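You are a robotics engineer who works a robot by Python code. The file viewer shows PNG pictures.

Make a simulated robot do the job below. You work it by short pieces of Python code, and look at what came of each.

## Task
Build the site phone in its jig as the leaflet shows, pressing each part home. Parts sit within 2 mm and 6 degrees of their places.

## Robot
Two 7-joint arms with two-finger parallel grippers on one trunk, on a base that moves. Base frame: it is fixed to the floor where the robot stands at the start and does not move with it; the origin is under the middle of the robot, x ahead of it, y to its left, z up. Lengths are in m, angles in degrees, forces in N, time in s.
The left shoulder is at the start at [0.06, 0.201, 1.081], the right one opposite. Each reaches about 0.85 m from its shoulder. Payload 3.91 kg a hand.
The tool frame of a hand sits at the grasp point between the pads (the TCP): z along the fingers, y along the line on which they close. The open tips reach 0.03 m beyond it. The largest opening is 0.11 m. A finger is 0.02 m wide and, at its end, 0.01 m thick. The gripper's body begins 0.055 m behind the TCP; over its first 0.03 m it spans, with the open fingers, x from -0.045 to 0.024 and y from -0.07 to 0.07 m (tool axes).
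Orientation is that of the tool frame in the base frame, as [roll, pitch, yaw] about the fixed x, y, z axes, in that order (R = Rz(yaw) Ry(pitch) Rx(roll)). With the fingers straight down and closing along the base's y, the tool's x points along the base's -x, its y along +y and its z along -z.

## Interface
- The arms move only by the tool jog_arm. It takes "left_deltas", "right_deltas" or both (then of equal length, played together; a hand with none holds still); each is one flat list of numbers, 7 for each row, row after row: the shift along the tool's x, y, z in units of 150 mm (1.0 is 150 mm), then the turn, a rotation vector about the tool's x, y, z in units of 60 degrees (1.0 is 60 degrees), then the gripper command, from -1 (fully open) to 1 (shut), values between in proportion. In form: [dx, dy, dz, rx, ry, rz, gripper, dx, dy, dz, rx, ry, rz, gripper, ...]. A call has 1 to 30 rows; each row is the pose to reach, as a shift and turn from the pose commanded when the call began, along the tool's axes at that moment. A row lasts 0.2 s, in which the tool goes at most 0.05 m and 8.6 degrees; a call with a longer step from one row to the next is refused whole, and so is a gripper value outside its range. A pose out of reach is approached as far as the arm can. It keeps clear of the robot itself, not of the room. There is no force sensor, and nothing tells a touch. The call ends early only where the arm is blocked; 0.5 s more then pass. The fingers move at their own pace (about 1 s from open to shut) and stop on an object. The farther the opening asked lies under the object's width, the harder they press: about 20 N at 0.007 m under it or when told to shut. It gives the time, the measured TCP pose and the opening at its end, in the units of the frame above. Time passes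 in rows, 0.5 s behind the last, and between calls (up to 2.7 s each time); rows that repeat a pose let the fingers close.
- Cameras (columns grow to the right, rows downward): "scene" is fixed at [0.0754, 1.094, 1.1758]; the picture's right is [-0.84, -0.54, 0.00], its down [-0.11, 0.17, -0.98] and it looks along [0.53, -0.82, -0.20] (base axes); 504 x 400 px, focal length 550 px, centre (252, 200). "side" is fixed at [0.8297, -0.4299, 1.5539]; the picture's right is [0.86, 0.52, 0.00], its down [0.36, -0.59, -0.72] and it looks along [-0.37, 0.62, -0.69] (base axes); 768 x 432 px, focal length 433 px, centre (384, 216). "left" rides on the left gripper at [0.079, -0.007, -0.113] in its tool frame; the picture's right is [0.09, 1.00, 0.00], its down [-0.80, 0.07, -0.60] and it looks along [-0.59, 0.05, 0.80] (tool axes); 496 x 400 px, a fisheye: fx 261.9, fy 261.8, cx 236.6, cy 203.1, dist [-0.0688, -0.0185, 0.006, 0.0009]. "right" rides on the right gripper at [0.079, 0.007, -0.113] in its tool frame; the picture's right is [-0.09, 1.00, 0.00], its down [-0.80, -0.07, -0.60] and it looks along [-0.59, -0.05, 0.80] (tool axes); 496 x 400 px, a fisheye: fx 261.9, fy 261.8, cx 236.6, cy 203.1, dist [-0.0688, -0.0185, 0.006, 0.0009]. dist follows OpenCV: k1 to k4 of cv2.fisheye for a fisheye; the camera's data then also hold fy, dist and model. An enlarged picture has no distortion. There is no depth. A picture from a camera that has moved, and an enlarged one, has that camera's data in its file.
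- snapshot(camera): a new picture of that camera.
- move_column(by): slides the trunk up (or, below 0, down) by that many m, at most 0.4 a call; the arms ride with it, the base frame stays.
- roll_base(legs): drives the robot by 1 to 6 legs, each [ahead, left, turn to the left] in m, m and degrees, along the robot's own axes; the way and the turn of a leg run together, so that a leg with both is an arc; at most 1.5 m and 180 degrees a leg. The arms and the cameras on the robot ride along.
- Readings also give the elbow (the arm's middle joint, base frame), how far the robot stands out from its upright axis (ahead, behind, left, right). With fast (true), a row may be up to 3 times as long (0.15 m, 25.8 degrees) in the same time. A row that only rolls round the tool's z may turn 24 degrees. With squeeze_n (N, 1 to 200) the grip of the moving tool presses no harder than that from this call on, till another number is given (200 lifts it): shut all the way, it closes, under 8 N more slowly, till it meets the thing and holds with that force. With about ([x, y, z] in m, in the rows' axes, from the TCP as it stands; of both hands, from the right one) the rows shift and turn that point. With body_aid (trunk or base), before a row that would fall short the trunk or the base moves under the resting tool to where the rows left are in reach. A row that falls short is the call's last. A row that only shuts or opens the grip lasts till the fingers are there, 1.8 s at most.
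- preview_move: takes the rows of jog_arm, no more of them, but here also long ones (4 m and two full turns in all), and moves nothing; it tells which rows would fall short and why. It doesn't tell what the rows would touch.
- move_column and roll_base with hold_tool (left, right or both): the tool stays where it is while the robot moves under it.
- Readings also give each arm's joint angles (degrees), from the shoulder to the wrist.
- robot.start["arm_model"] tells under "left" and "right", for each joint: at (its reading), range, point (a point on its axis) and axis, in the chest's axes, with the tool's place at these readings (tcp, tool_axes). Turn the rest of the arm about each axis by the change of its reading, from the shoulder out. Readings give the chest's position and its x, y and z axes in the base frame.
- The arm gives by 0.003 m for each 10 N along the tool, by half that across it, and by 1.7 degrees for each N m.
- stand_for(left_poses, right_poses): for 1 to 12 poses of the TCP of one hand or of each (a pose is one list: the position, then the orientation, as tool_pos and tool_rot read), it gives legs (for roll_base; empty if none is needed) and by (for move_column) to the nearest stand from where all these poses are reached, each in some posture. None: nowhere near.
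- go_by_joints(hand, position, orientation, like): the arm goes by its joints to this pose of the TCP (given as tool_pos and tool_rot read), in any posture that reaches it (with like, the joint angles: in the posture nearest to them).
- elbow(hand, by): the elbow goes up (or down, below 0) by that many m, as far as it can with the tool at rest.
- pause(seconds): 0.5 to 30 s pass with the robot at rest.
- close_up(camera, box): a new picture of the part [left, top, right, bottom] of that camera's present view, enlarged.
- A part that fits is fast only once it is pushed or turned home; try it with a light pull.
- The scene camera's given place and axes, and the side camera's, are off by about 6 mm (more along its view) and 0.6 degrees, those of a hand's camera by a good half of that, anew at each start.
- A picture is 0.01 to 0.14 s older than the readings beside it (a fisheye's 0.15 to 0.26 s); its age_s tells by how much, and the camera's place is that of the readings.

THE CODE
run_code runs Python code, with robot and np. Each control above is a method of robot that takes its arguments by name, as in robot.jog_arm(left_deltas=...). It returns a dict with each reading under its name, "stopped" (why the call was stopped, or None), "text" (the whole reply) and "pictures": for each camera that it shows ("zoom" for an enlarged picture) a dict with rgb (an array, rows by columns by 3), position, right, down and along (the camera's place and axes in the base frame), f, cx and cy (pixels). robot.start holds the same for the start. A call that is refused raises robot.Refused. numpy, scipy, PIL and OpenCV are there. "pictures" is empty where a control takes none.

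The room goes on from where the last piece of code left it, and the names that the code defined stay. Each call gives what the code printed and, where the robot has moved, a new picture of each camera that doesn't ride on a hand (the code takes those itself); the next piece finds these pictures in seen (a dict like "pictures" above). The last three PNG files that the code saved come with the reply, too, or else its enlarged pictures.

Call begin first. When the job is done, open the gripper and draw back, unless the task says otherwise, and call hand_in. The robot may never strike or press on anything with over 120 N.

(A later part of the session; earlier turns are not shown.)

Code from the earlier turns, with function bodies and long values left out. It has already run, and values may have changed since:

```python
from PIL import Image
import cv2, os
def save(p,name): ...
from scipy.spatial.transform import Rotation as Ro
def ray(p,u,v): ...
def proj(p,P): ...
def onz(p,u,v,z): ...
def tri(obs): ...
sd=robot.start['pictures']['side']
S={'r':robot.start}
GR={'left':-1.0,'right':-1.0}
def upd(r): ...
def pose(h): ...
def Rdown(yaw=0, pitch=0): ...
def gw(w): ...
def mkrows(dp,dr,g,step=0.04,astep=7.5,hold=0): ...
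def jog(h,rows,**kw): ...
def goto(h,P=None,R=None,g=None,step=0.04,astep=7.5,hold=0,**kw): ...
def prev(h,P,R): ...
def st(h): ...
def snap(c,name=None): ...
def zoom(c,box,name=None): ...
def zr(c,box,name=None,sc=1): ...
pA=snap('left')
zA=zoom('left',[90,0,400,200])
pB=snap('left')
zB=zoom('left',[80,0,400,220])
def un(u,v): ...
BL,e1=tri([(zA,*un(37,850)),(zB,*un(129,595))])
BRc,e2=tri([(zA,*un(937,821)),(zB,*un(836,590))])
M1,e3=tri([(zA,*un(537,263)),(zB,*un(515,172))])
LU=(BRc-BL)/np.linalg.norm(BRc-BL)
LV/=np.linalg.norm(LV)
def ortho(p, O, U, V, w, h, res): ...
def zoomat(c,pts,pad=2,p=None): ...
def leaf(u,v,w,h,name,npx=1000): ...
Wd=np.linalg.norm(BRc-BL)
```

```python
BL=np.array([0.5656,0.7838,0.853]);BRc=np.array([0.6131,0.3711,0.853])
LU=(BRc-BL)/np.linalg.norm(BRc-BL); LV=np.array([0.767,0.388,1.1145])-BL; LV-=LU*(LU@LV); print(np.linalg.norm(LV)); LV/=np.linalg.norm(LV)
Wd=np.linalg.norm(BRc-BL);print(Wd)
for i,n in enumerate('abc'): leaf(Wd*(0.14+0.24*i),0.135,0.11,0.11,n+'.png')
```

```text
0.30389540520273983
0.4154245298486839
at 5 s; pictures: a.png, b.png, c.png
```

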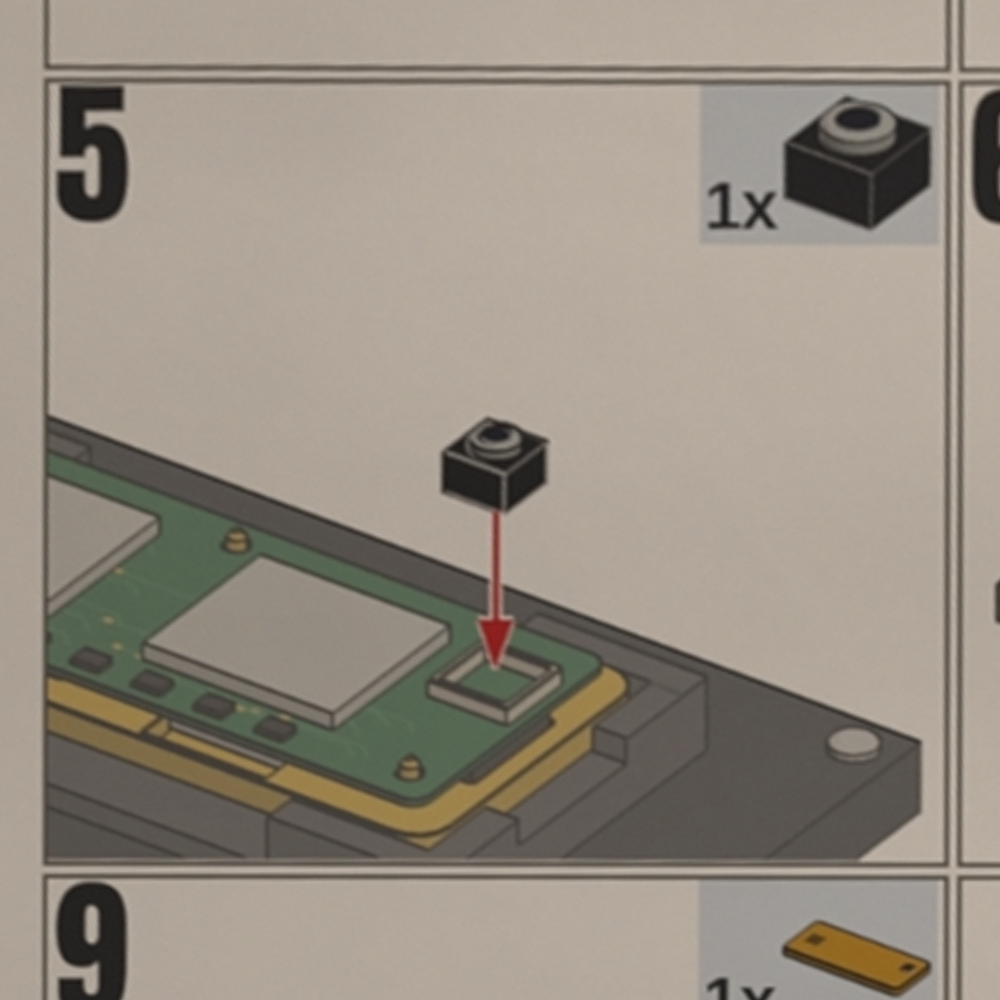

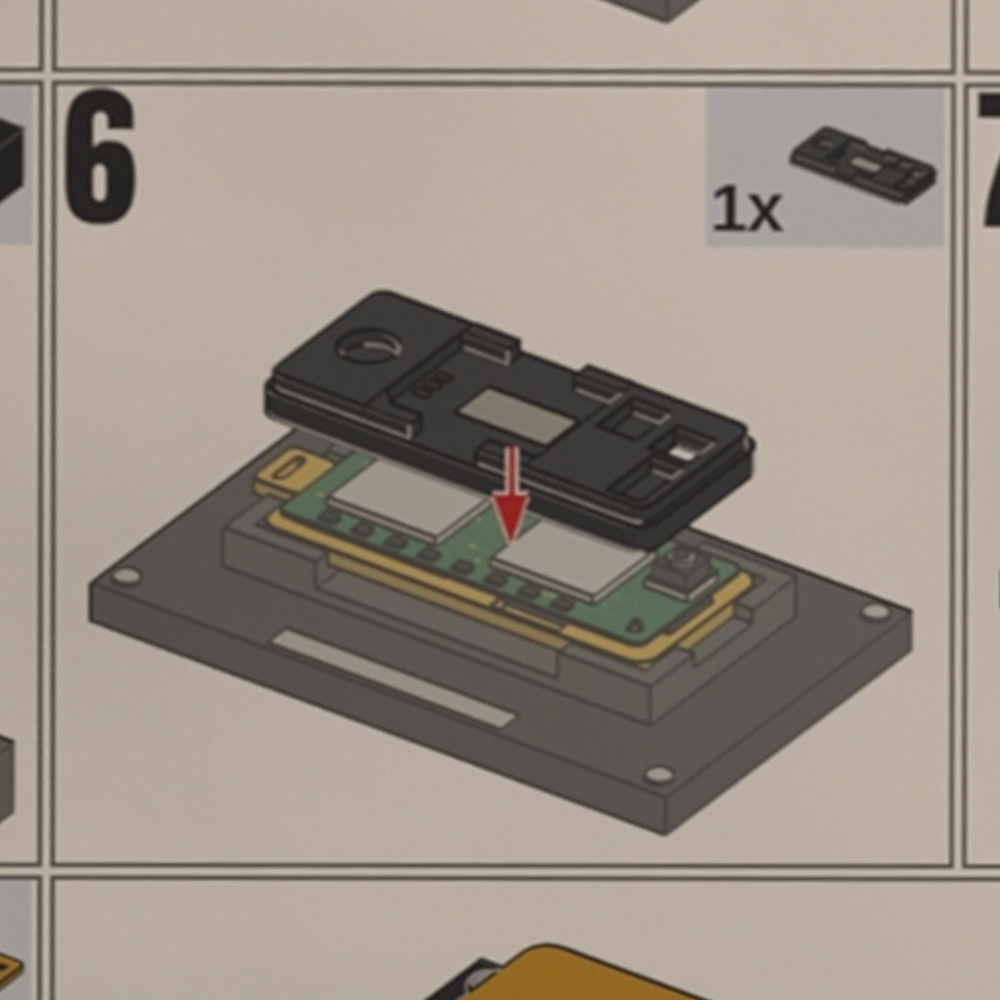

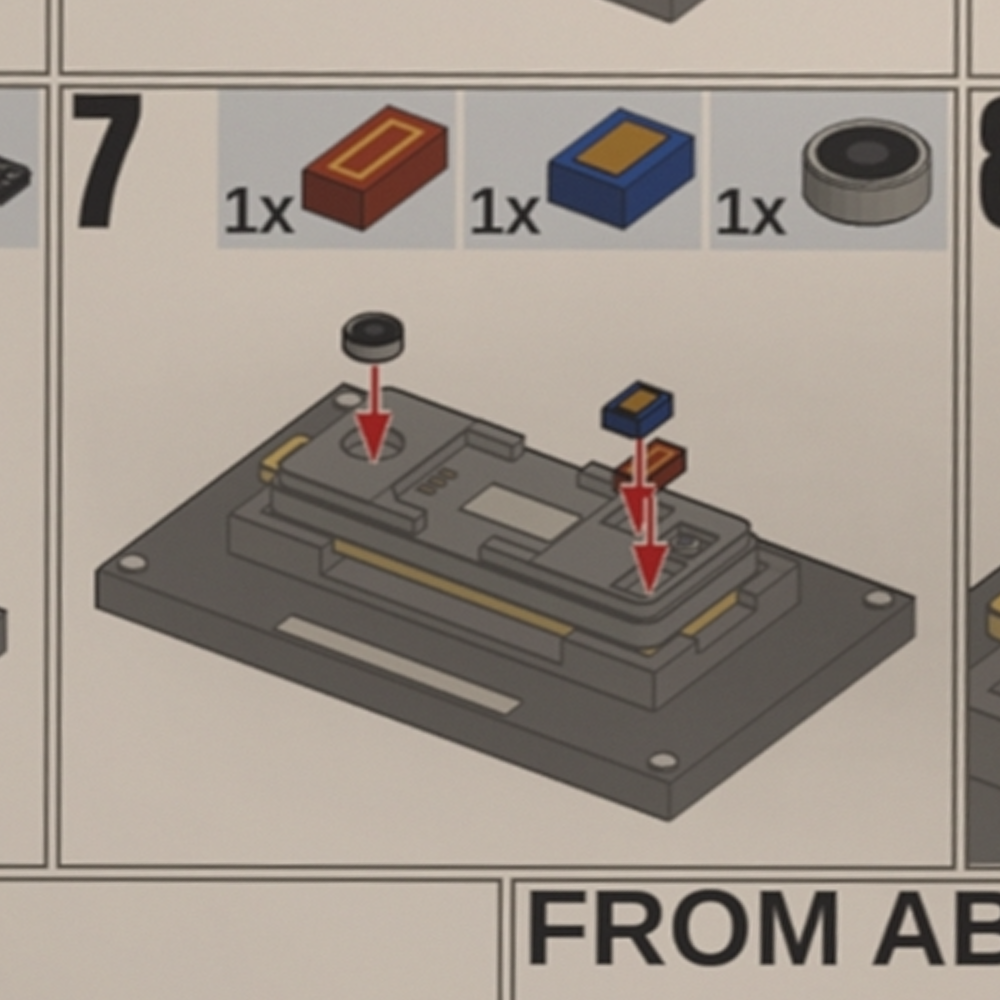

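```python
leaf(Wd*(0.14+0.24*3),0.135,0.11,0.11,'a.png')
leaf(Wd*(0.14),0.05,0.11,0.11,'b.png')
leaf(Wd*(0.82),0.05,0.14,0.11,'c.png')
```

```text
at 5 s; pictures: a.png, b.png, c.png
```

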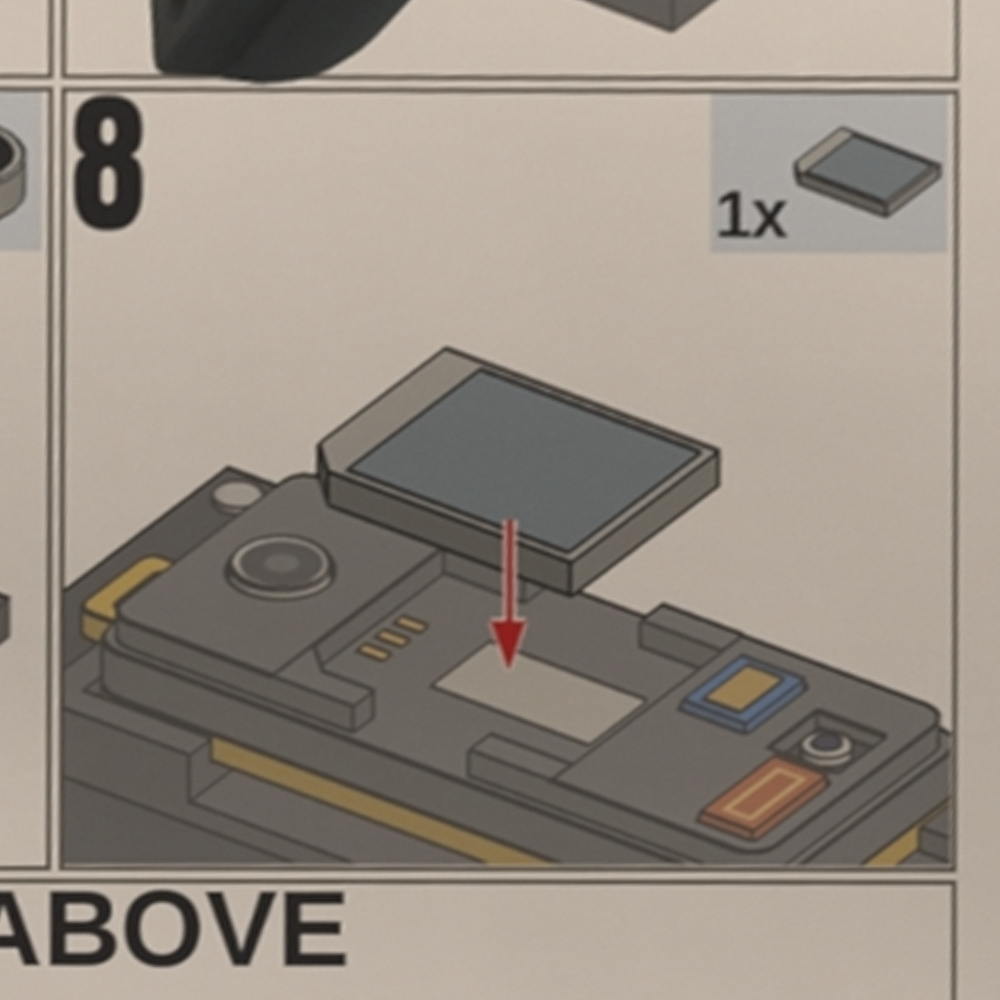

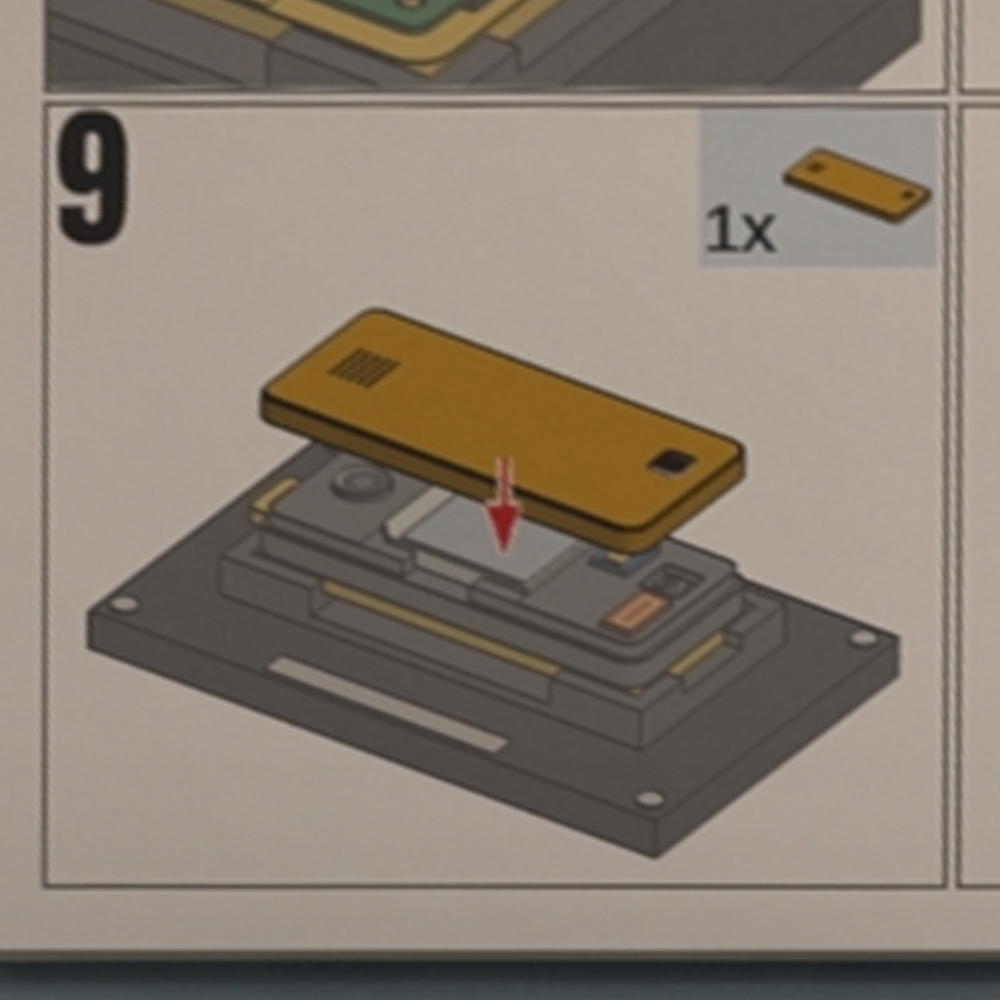

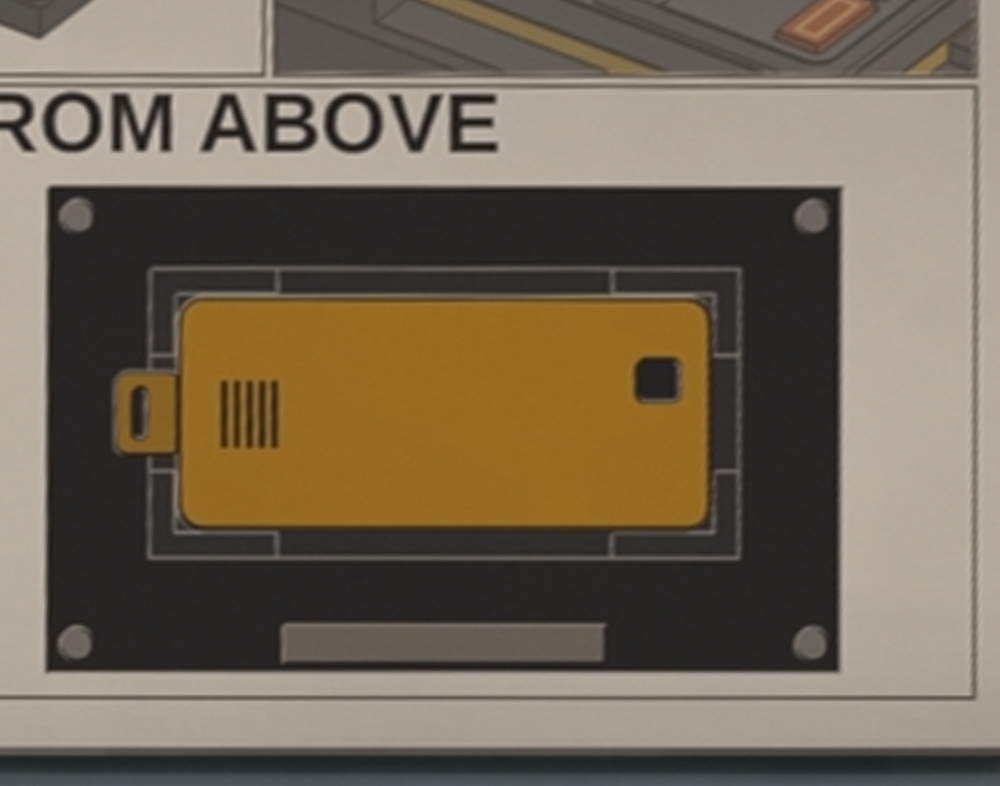

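```python
goto('left',[0.60,0.58,1.17],Rdown(0,50));st('left')
for i,n in enumerate('abc'): leaf(Wd*(0.14+0.24*(i+1)),0.225,0.095,0.09,n+'.png',1100)
```

```text
left [0.6009, 0.5804, 1.172] [-180.0, 49.9, 179.8] w 0.11 q [31.8, 29.1, -8.5, 52.9, 27.7, 50.0, -55.3] t 6.0
at 6 s; pictures: scene, side, a.png, b.png, c.png
```

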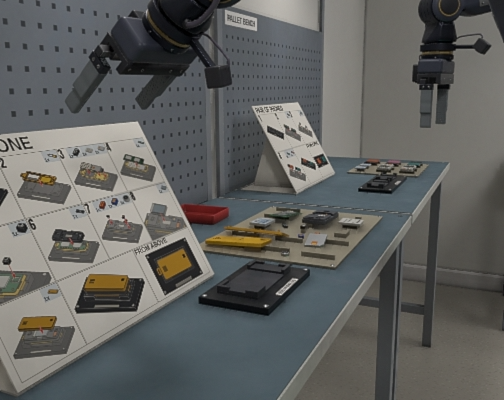

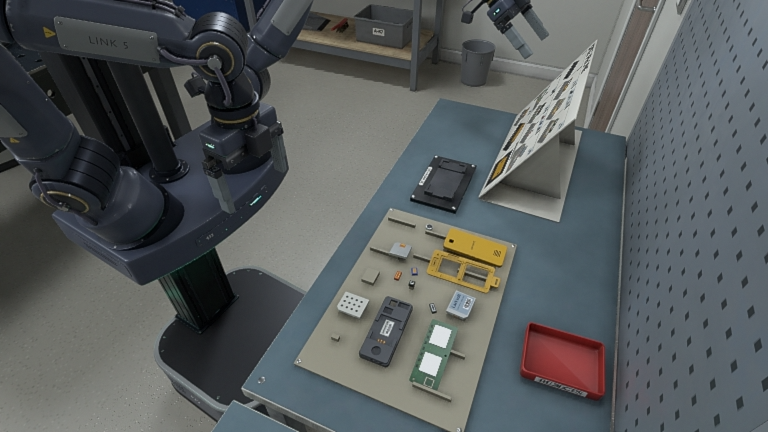

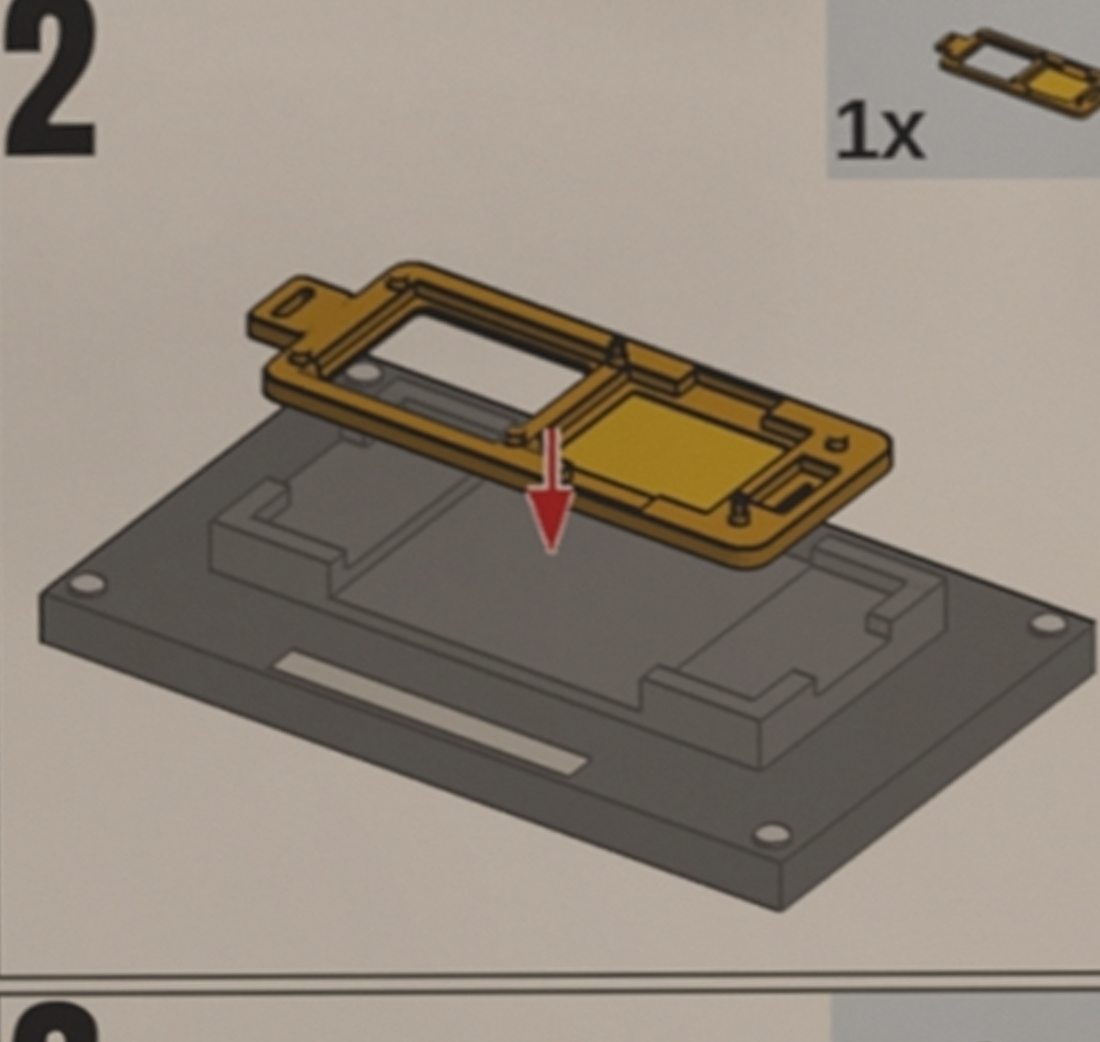

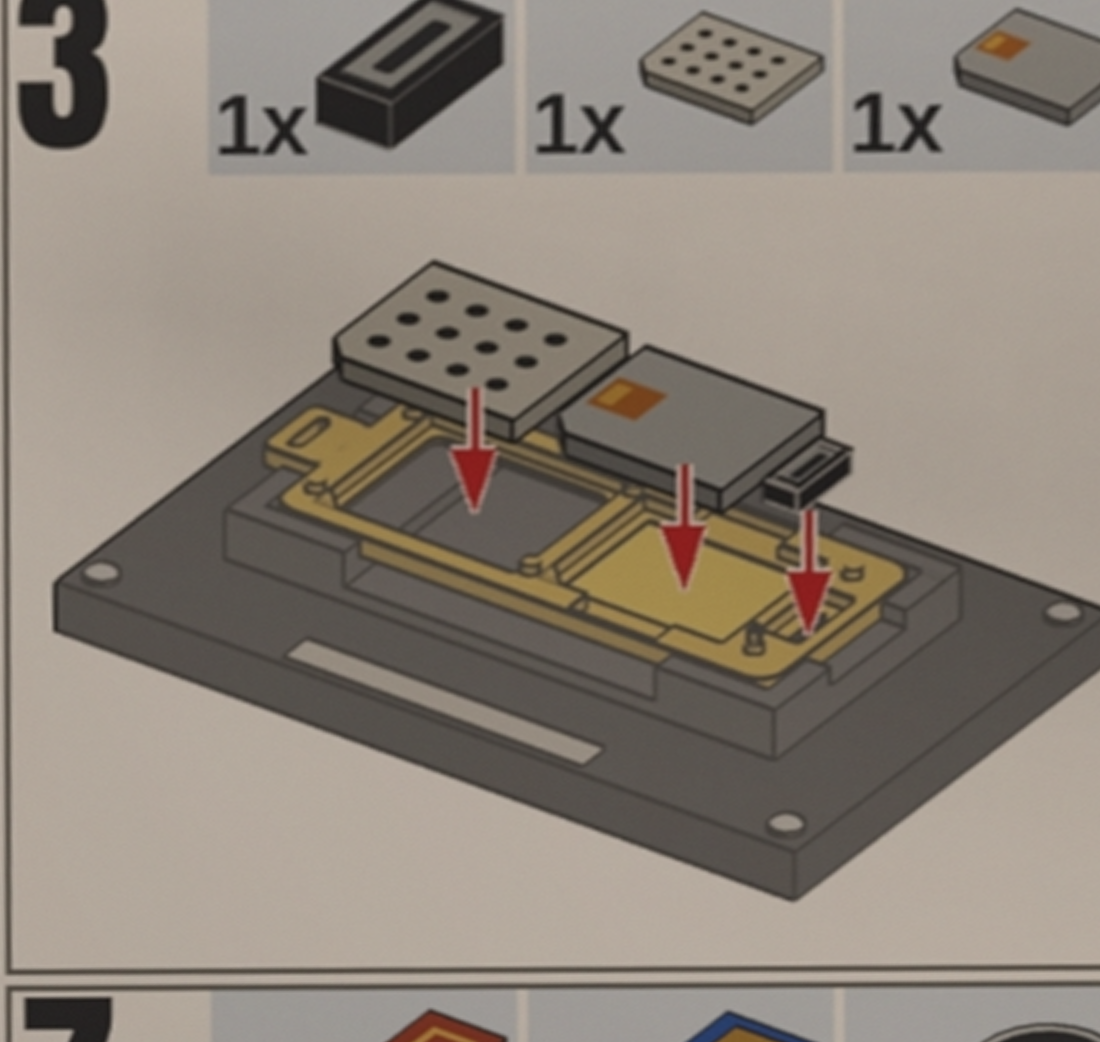

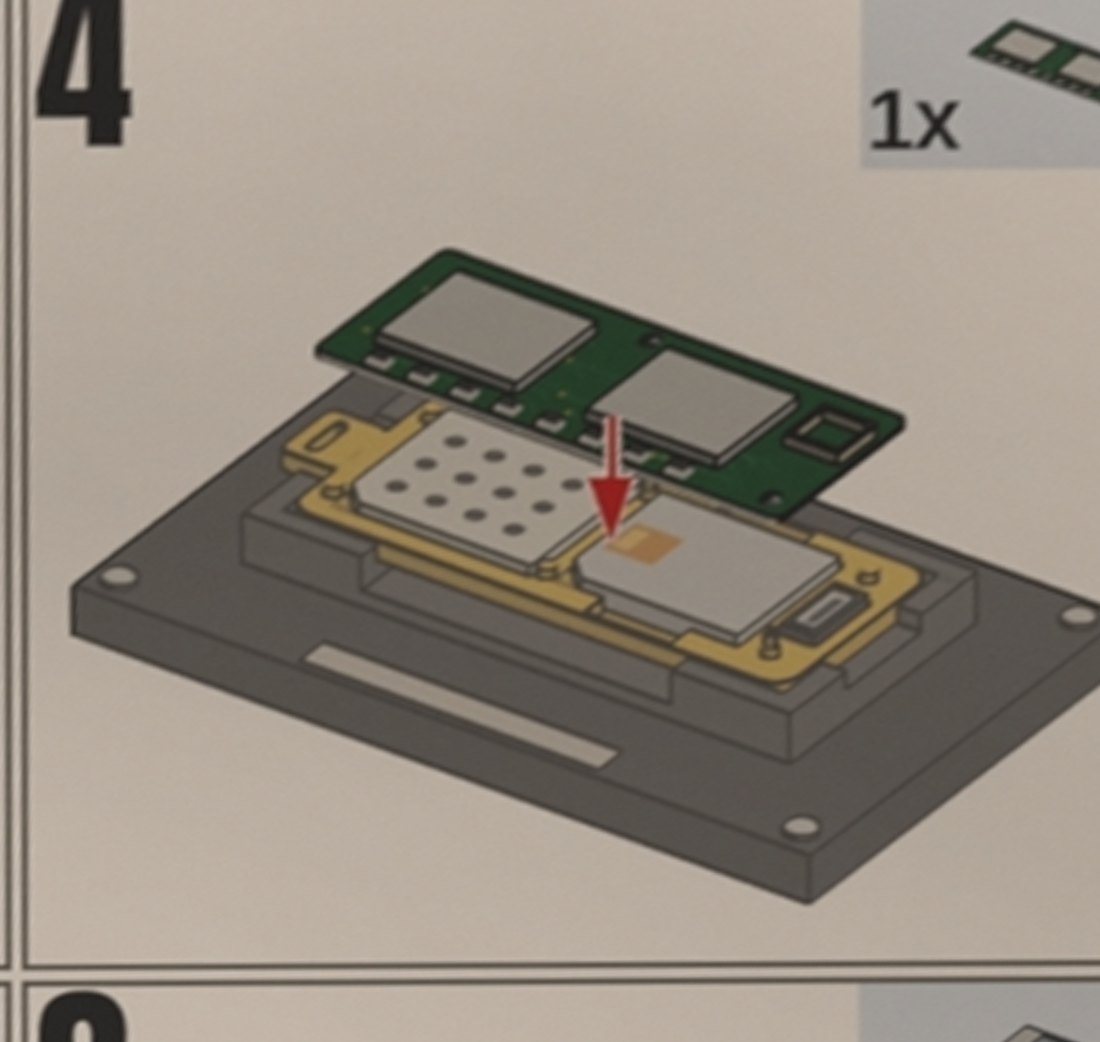

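```python
goto('left',[0.50,0.45,1.15],Rdown(0,20))
goto('left',[0.53,0.37,1.02],Rdown(0,-10),hold=2);st('left')
r=upd(robot.pause(seconds=1));st('left')
print(r['text'])
p=snap('left','a.png')
for q,z in [((305,292),0.2),((265,268),0.2),((287,170),0.95),((215,420),0.2),((244,390),0.85),((440,99),0.85)]: print(q,onz(sd,*q,z))
z=zoomat('left',[[x,y,0.865] for x in(0.45,0.59) for y in (0.27,0.47)])
Image.fromarray(ortho(z,[0.52,0.37,0.865],[0,-1,0],[1,0,0],0.22,0.16,0.0002)).save('b.png')
```

```text
left [0.5262, 0.367, 1.02] [-179.7, -10.2, 179.9] w 0.11 q [1.5, 39.3, -19.5, 65.8, -9.6, 80.8, -13.7] t 9.7
left [0.5264, 0.3671, 1.02] [-179.7, -10.2, 179.9] w 0.11 q [1.5, 39.4, -19.5, 65.7, -9.6, 80.8, -13.7] t 10.7
time: 10.7
left_tool_pos: [0.5264, 0.3671, 1.02]
left_tool_rot: [-179.7, -10.2, 179.9]
left_grip_width: 0.11
left_joint angles: [1.5, 39.4, -19.5, 65.7, -9.6, 80.8, -13.7]
left_elbow: [0.2722, 0.2945, 1.3238]
right_tool_pos: [0.3693, -0.0755, 1.1221]
right_tool_rot: [-180.0, -0.1, -180.0]
right_grip_width: 0.1101
right_joint angles: [-29.4, 15.0, 4.7, 101.0, -18.3, 76.3, 40.4]
right_elbow: [0.1384, -0.2722, 1.401]
trunk travel left (down, up): [-0.525, 0.065]
robot x, y, heading: [0.0008, 0.0015, -0.1]
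stands out: [0.614, 0.287, 0.438, 0.344]
chest position: [0.0031, 0.0007, 1.0793]
chest axes: [[1.0, 0.0, -0.0019], [0.0, 1.0, -0.0005], [0.0019, 0.0005, 1.0]]
(305, 292) [0.0539 0.2697 0.2   ]
(265, 268) [-0.1583  0.2797  0.2   ]
(287, 170) [0.2346 0.1285 0.95  ]
(215, 420) [ 0.1197 -0.2456  0.2   ]
(244, 390) [ 0.4651 -0.275   0.85  ]
(440, 99) [0.3167 0.775  0.85  ]
at 11 s; pictures: scene, side, a.png, b.png
```

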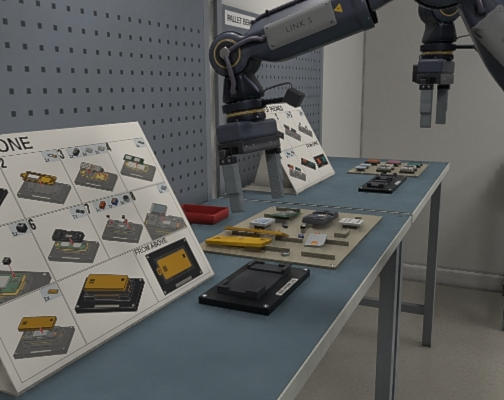

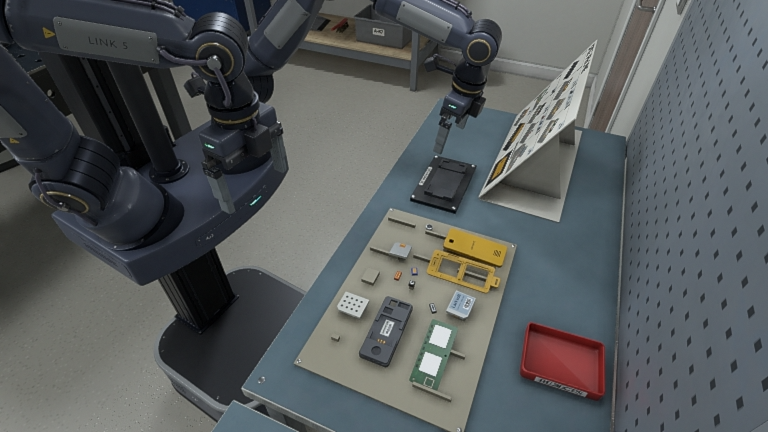

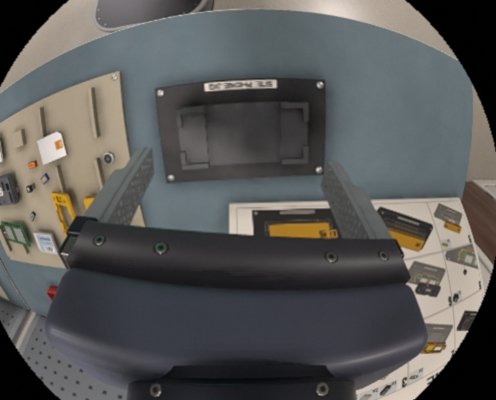

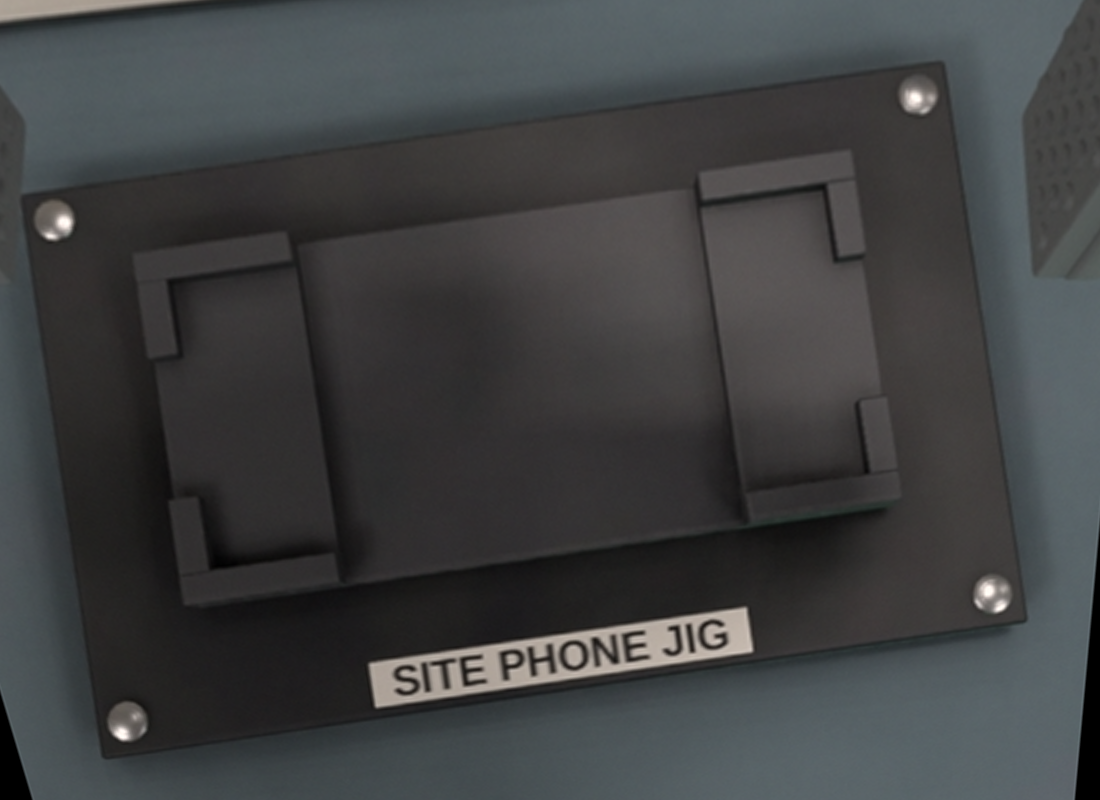

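```python
sdz=zoom('side',[290,190,530,432])
im=ortho(sdz,[0.6,0.02,0.87],[0,-1,0],[1,0,0],0.55,0.42,0.0005); Image.fromarray(im).save('a.png')
px=dict(cover=(500,100),frame=(476,146),display=(367,107),speaker=(418,66),red=(362,152),blue=(392,145),cam=(387,168),keypad=(283,203),mid=(341,250),ear=(424,211),batt=(475,203),board=(428,292))
P0={k:onz(sdz,*v,0.87) for k,v in px.items()}
for k,v in P0.items(): print(k,v)
def eul(R): return list(Ro.from_matrix(R).as_euler('xyz',degrees=True))
ps=[[0.515,0.37,0.9]+eul(Rdown(98)),[0.515,0.37,0.9]+eul(Rdown(-82))]
for k,y in [('cover',8),('frame',8),('board',-82),('board',98),('mid',-82),('mid',98),('keypad',8),('batt',-82)]:
    ps.append([P0[k][0],P0[k][1],0.9]+eul(Rdown(y)))
print(robot.stand_for(left_poses=[[float(x) for x in q] for q in ps])['text'])
```

```text
cover [0.6725 0.2055 0.87  ]
frame [0.6764 0.1259 0.87  ]
display [0.542  0.1136 0.87  ]
speaker [0.5626 0.2062 0.87  ]
red [0.5705 0.0519 0.87  ]
blue [0.5946 0.0782 0.87  ]
cam [0.6052 0.0468 0.87  ]
keypad [ 0.5331 -0.0506  0.87  ]
mid [ 0.6146 -0.0673  0.87  ]
ear [0.6651 0.0175 0.87  ]
batt [0.7068 0.0544 0.87  ]
board [ 0.7098 -0.0634  0.87  ]
legs: [[0.15, -0.15, 0.0]]
by: 0.0
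at 11 s; pictures: scene, side, a.png
```

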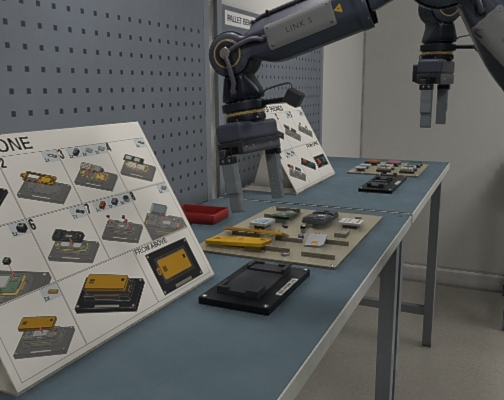

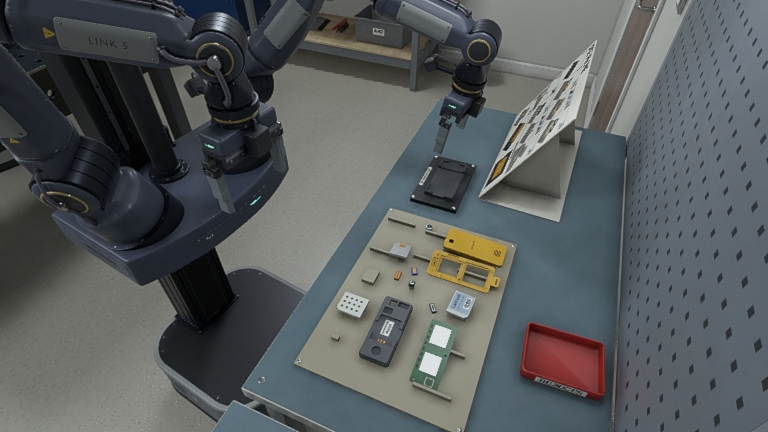

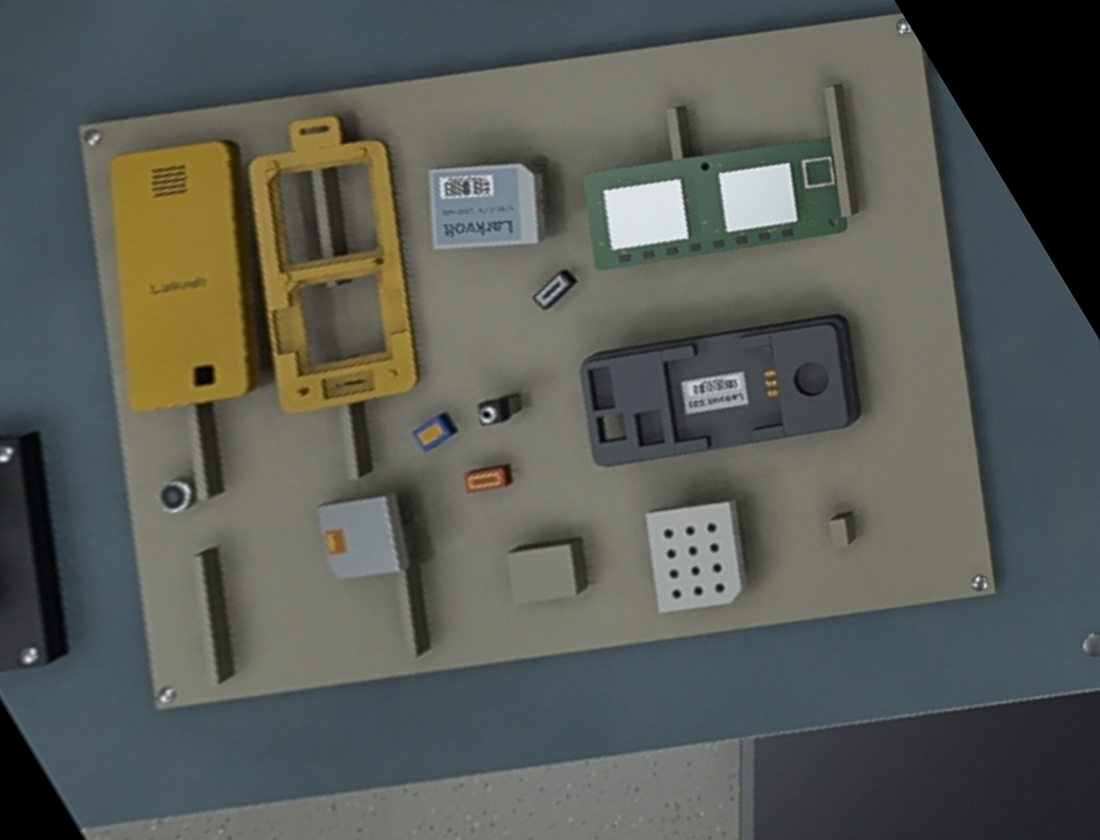

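```python
for z in (0.8,0.85,0.9,0.95): print(z,onz(sd,140,284,z),onz(sd,286,178,z),onz(sd,228,238,z))
CMD={}
def sync(h): CMD[h]=pose(h)
sync('left');sync('right')
def goto(h,P=None,R=None,g=None,step=0.04,astep=7.5,hold=0,**kw):
    p0,R0=CMD[h]
    if P is None:P=p0
    if R is None:R=R0
    if g is not None: GR[h]=g
    dp=R0.T@(np.array(P,float)-p0); dr=Ro.from_matrix(R0.T@R).as_rotvec()
    rows=mkrows(dp,dr,GR[h],step,astep,hold)
    if len(rows)>30:
        k=min(28,len(rows)-hold-1)
        a=np.array(rows[k-1]); r=jog(h,rows[:k],**kw)
        CMD[h]=(p0+R0@(a[:3]*0.15),R0@Ro.from_rotvec(np.radians(a[3:6]*60)).as_matrix())
        if r['stopped']: sync(h); return r
        return goto(h,P,R,g,step,astep,hold,**kw)
    r=jog(h,rows,**kw); CMD[h]=(np.array(P,float),R.copy())
    if r['stopped']: sync(h)
    return r
def err(h):
    p,R=pose(h);return (p-CMD[h][0])*1000,np.degrees(Ro.from_matrix(R@CMD[h][1].T).as_rotvec())
def st(h):
    r=S['r'];e=err(h);print(h,r[h+'_tool_pos'],r[h+'_tool_rot'],'w',r[h+'_grip_width'],'err',e[0].round(1),e[1].round(2),'q',r[h+'_joint angles'],'t',r['time'])
goto('right',[0.28,-0.36,1.13],Rdown(0));st('right')
goto('left',[0.45,0.37,1.08],Rdown(0));st('left')
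upd(robot.pause(seconds=1));st('left');st('right')
```

```text
0.8 [ 0.0785 -0.2084  0.8   ] [0.1082 0.2378 0.8   ] [ 0.1401 -0.0109  0.8   ]
0.85 [ 0.1283 -0.2231  0.85  ] [0.156  0.1935 0.85  ] [ 0.1859 -0.0387  0.85  ]
0.9 [ 0.1782 -0.2377  0.9   ] [0.2039 0.1493 0.9   ] [ 0.2316 -0.0665  0.9   ]
0.95 [ 0.228  -0.2524  0.95  ] [0.2518 0.105  0.95  ] [ 0.2773 -0.0943  0.95  ]
right [0.2788, -0.3612, 1.1303] [-180.0, -0.1, -180.0] w 0.1101 err [-1.2 -1.2  0.3] [-0.   0.1  0. ] q [-8.0, -15.4, -18.1, 110.6, -24.8, 81.4, -6.5] t 13.4
left [0.4514, 0.3701, 1.0788] [-179.9, 0.3, 179.9] w 0.11 err [ 1.4  0.1 -1.2] [-0.1 -0.3 -0.1] q [-3.0, 17.4, -20.6, 87.4, -13.8, 70.7, -12.7] t 14.6
left [0.4515, 0.3701, 1.0787] [-179.9, 0.2, 179.9] w 0.11 err [ 1.5  0.1 -1.3] [-0.1 -0.2 -0.1] q [-3.0, 17.5, -20.6, 87.2, -13.7, 70.8, -12.7] t 15.6
right [0.279, -0.3611, 1.1304] [-180.0, -0.1, -180.0] w 0.1101 err [-1.  -1.1  0.4] [-0.   0.1  0. ] q [-8.0, -15.3, -18.2, 110.5, -24.8, 81.3, -6.5] t 15.6
at 16 s; pictures: scene, side
```

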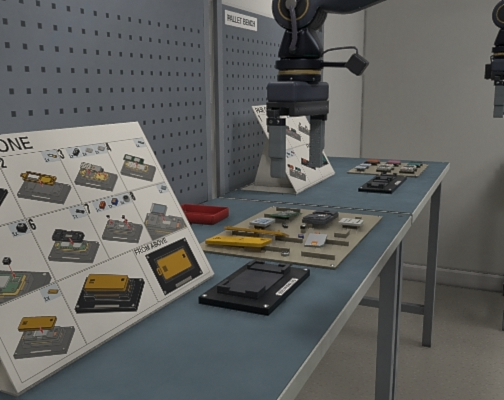

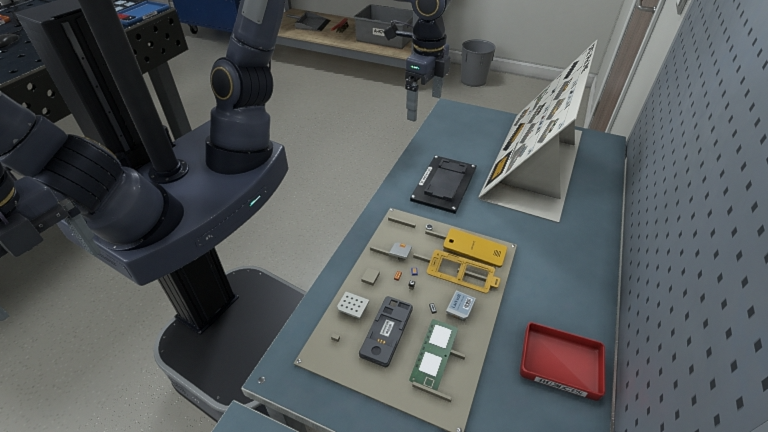

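```python
goto('left',[0.38,0.37,1.08],Rdown(0))
r=upd(robot.roll_base(legs=[[0.14,-0.12,0]]));print(r['text'])
upd(robot.pause(seconds=1));sync('left');sync('right')
goto('left',[0.62,0.15,1.04],Rdown(8,-10),hold=2);st('left')
p=snap('left','a.png')
z=zoomat('left',[[x,y,0.865] for x in(0.5,0.76) for y in (0.05,0.26)]);save(z,'b.png')
```

```text
time: 19.0
left_tool_pos: [0.5236, 0.2514, 1.0782]
left_tool_rot: [-180.0, 0.3, 179.7]
left_grip_width: 0.11
left_joint angles: [-4.0, 6.0, -21.5, 100.6, -18.1, 68.4, -11.5]
left_elbow: [0.2377, 0.198, 1.3982]
right_tool_pos: [0.4201, -0.478, 1.1298]
right_tool_rot: [-180.0, -0.1, 179.9]
right_grip_width: 0.1101
right_joint angles: [-8.0, -15.2, -18.2, 110.5, -24.8, 81.3, -6.5]
right_elbow: [0.1128, -0.4416, 1.3837]
trunk travel left (down, up): [-0.525, 0.065]
robot x, y, heading: [0.1465, -0.1191, -0.3]
stands out: [0.427, 0.287, 0.441, 0.43]
chest position: [0.143, -0.1189, 1.0811]
chest axes: [[1.0, -0.0025, -0.0012], [0.0025, 1.0, 0.0002], [0.0012, -0.0002, 1.0]]
left [0.6187, 0.149, 1.038] [-179.9, -10.1, -171.9] w 0.11 err [-1.3 -1.  -2. ] [-0.11  0.09  0.12] q [-10.0, 29.6, -17.3, 84.0, -11.1, 76.1, 7.7] t 21.5
at 21 s; pictures: scene, side, a.png, b.png
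```

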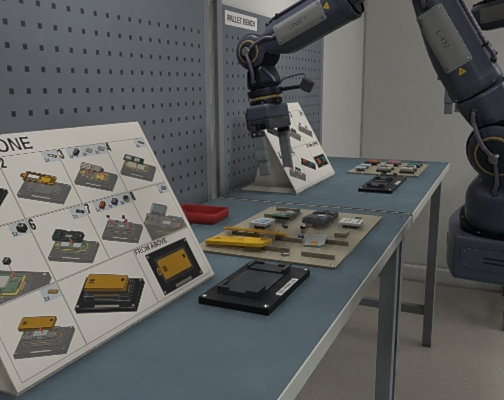

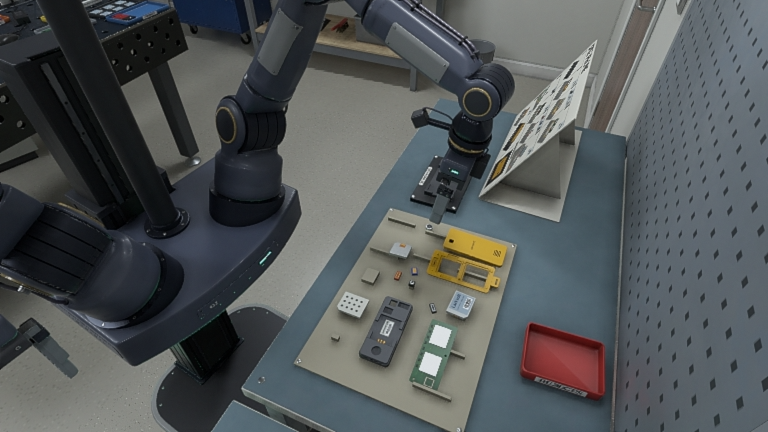

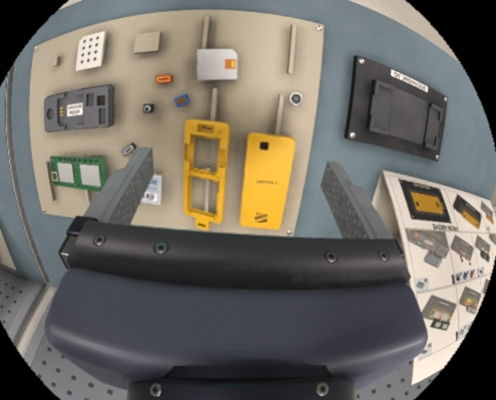

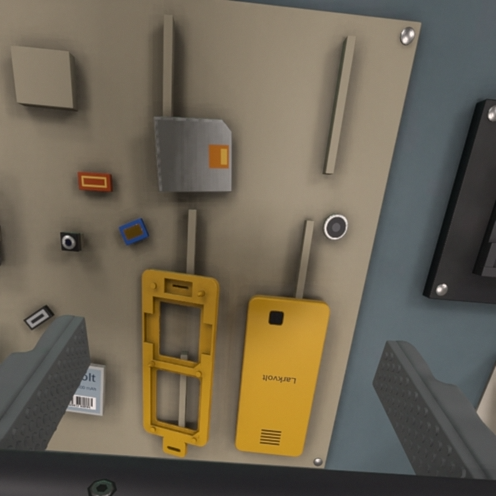

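```python
import time
# nominal mount from picture data
def camRT(p): return np.array(p['position'],float),np.stack([p['right'],p['down'],p['along']],1).astype(float)
pp,RR=pose('left');c,Rc=camRT(p);print(RR.T@(c-pp),RR.T@Rc)
t0=time.time();z=zoom('left',[50,10,130,90]);print(time.time()-t0, z['f'])
save(z,'a.png')
print(prev('left',[0.55,-0.05,1.0],Rdown(0,0)))
```

```text
[ 0.0794 -0.0055 -0.1128] [[ 0.0859 -0.8011 -0.5923]
 [ 0.9963  0.0684  0.0519]
 [-0.0012 -0.5946  0.804 ]]
1.2903413772583008 298.0
every row is in reach
at 21 s; pictures: scene, side, a.png
```

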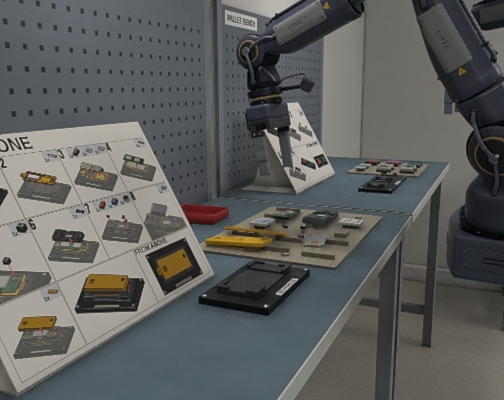

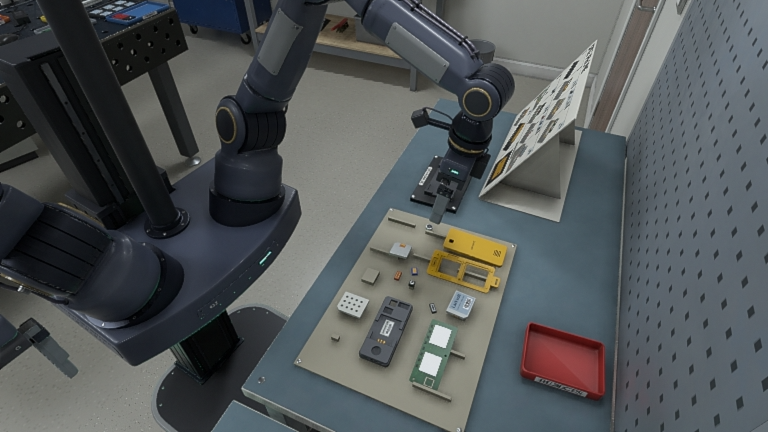

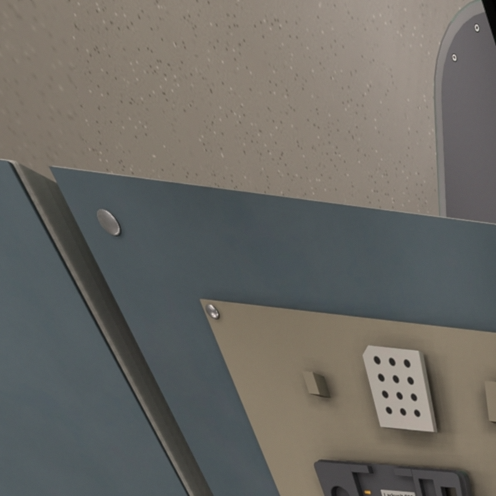

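```python
r=robot.snapshot(camera='left');print(r.keys(),r['text'])
KP=np.array([0.5331,-0.0506,0.872])
CAL=[]
def settle(s=0.6): upd(robot.pause(seconds=s))
def calview(P,yaw,pitch,roll=0):
    R=Rdown(yaw,pitch)@Ro.from_euler('x',roll,degrees=True).as_matrix()
    r=goto('left',P,R,hold=2);settle()
    p=snap('left')
    z=zoomat('left',[KP+[a,b,0] for a in(-0.032,0.032) for b in (-0.03,0.03)],p=p)
    pp,RR=pose('left');c,Rc=camRT(z)
    CAL.append((z,pp,RR));print(len(CAL),err('left')[0].round(1),err('left')[1].round(2),RR.T@(c-pp),np.degrees(Ro.from_matrix(RR.T@Rc).as_rotvec()),z['f'],S['r']['left_joint angles'])
    return z
calview([0.55,-0.05,1.0],0,0)
calview([0.53,-0.05,0.94],0,0)
calview([0.60,-0.05,0.96],0,0)
calview([0.55,-0.02,0.95],45,0)
calview([0.533,-0.03,0.94],95,0)
calview([0.533,0.02,1.0],95,0)
Image.fromarray(np.vstack([np.hstack([c[0]['rgb'] for c in CAL[i:i+3]]) for i in (0,3)])).save('a.png')
```

```text
dict_keys(['stopped', 'text', 'taken', 'pictures']) taken
1 [ 0.2 -1.7 -1. ] [0.  0.1 0. ] [ 0.0782 -0.0074 -0.1126] [-29.2595 -26.9525  81.9448] 1449.2 [-33.9, 30.3, -10.7, 105.6, -15.8, 54.1, 34.8]
2 [ 2.4 -2.3  0.9] [0.  0.1 0. ] [ 0.0787 -0.0053 -0.1118] [-29.3399 -26.8574  81.915 ] 1333.2 [-33.2, 35.2, -11.6, 112.4, -17.3, 42.4, 37.1]
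3 [2.2 0.6 0.3] [0.  0.1 0. ] [ 0.0792 -0.008  -0.1134] [-29.4335 -26.9202  81.8067] 897.9 [-28.5, 39.6, -10.4, 97.5, -15.5, 51.5, 30.7]
4 [ 0.8 -0.9 -0.7] [-0.21  0.21 -0.2 ] [ 0.0778 -0.0069 -0.1142] [-29.5606 -26.9479  81.8322] 860.0 [-37.4, 34.8, -23.4, 110.4, -8.5, 43.6, 68.6]
5 [ 0.8 -0.3 -1.1] [0.07 0.31 0.  ] [ 0.0803 -0.0063 -0.1124] [-29.4731 -26.9327  81.8705] 1089.1 [-49.2, 38.9, -36.2, 113.6, 4.4, 40.3, 110.0]
6 [-0.3  0.7 -1. ] [0.07 0.31 0.  ] [ 0.0788 -0.007  -0.112 ] [-29.4363 -26.962   81.8401] 995.6 [-50.9, 27.2, -42.6, 113.2, -2.1, 50.3, 107.5]
at 34 s; pictures: scene, side, a.png
```

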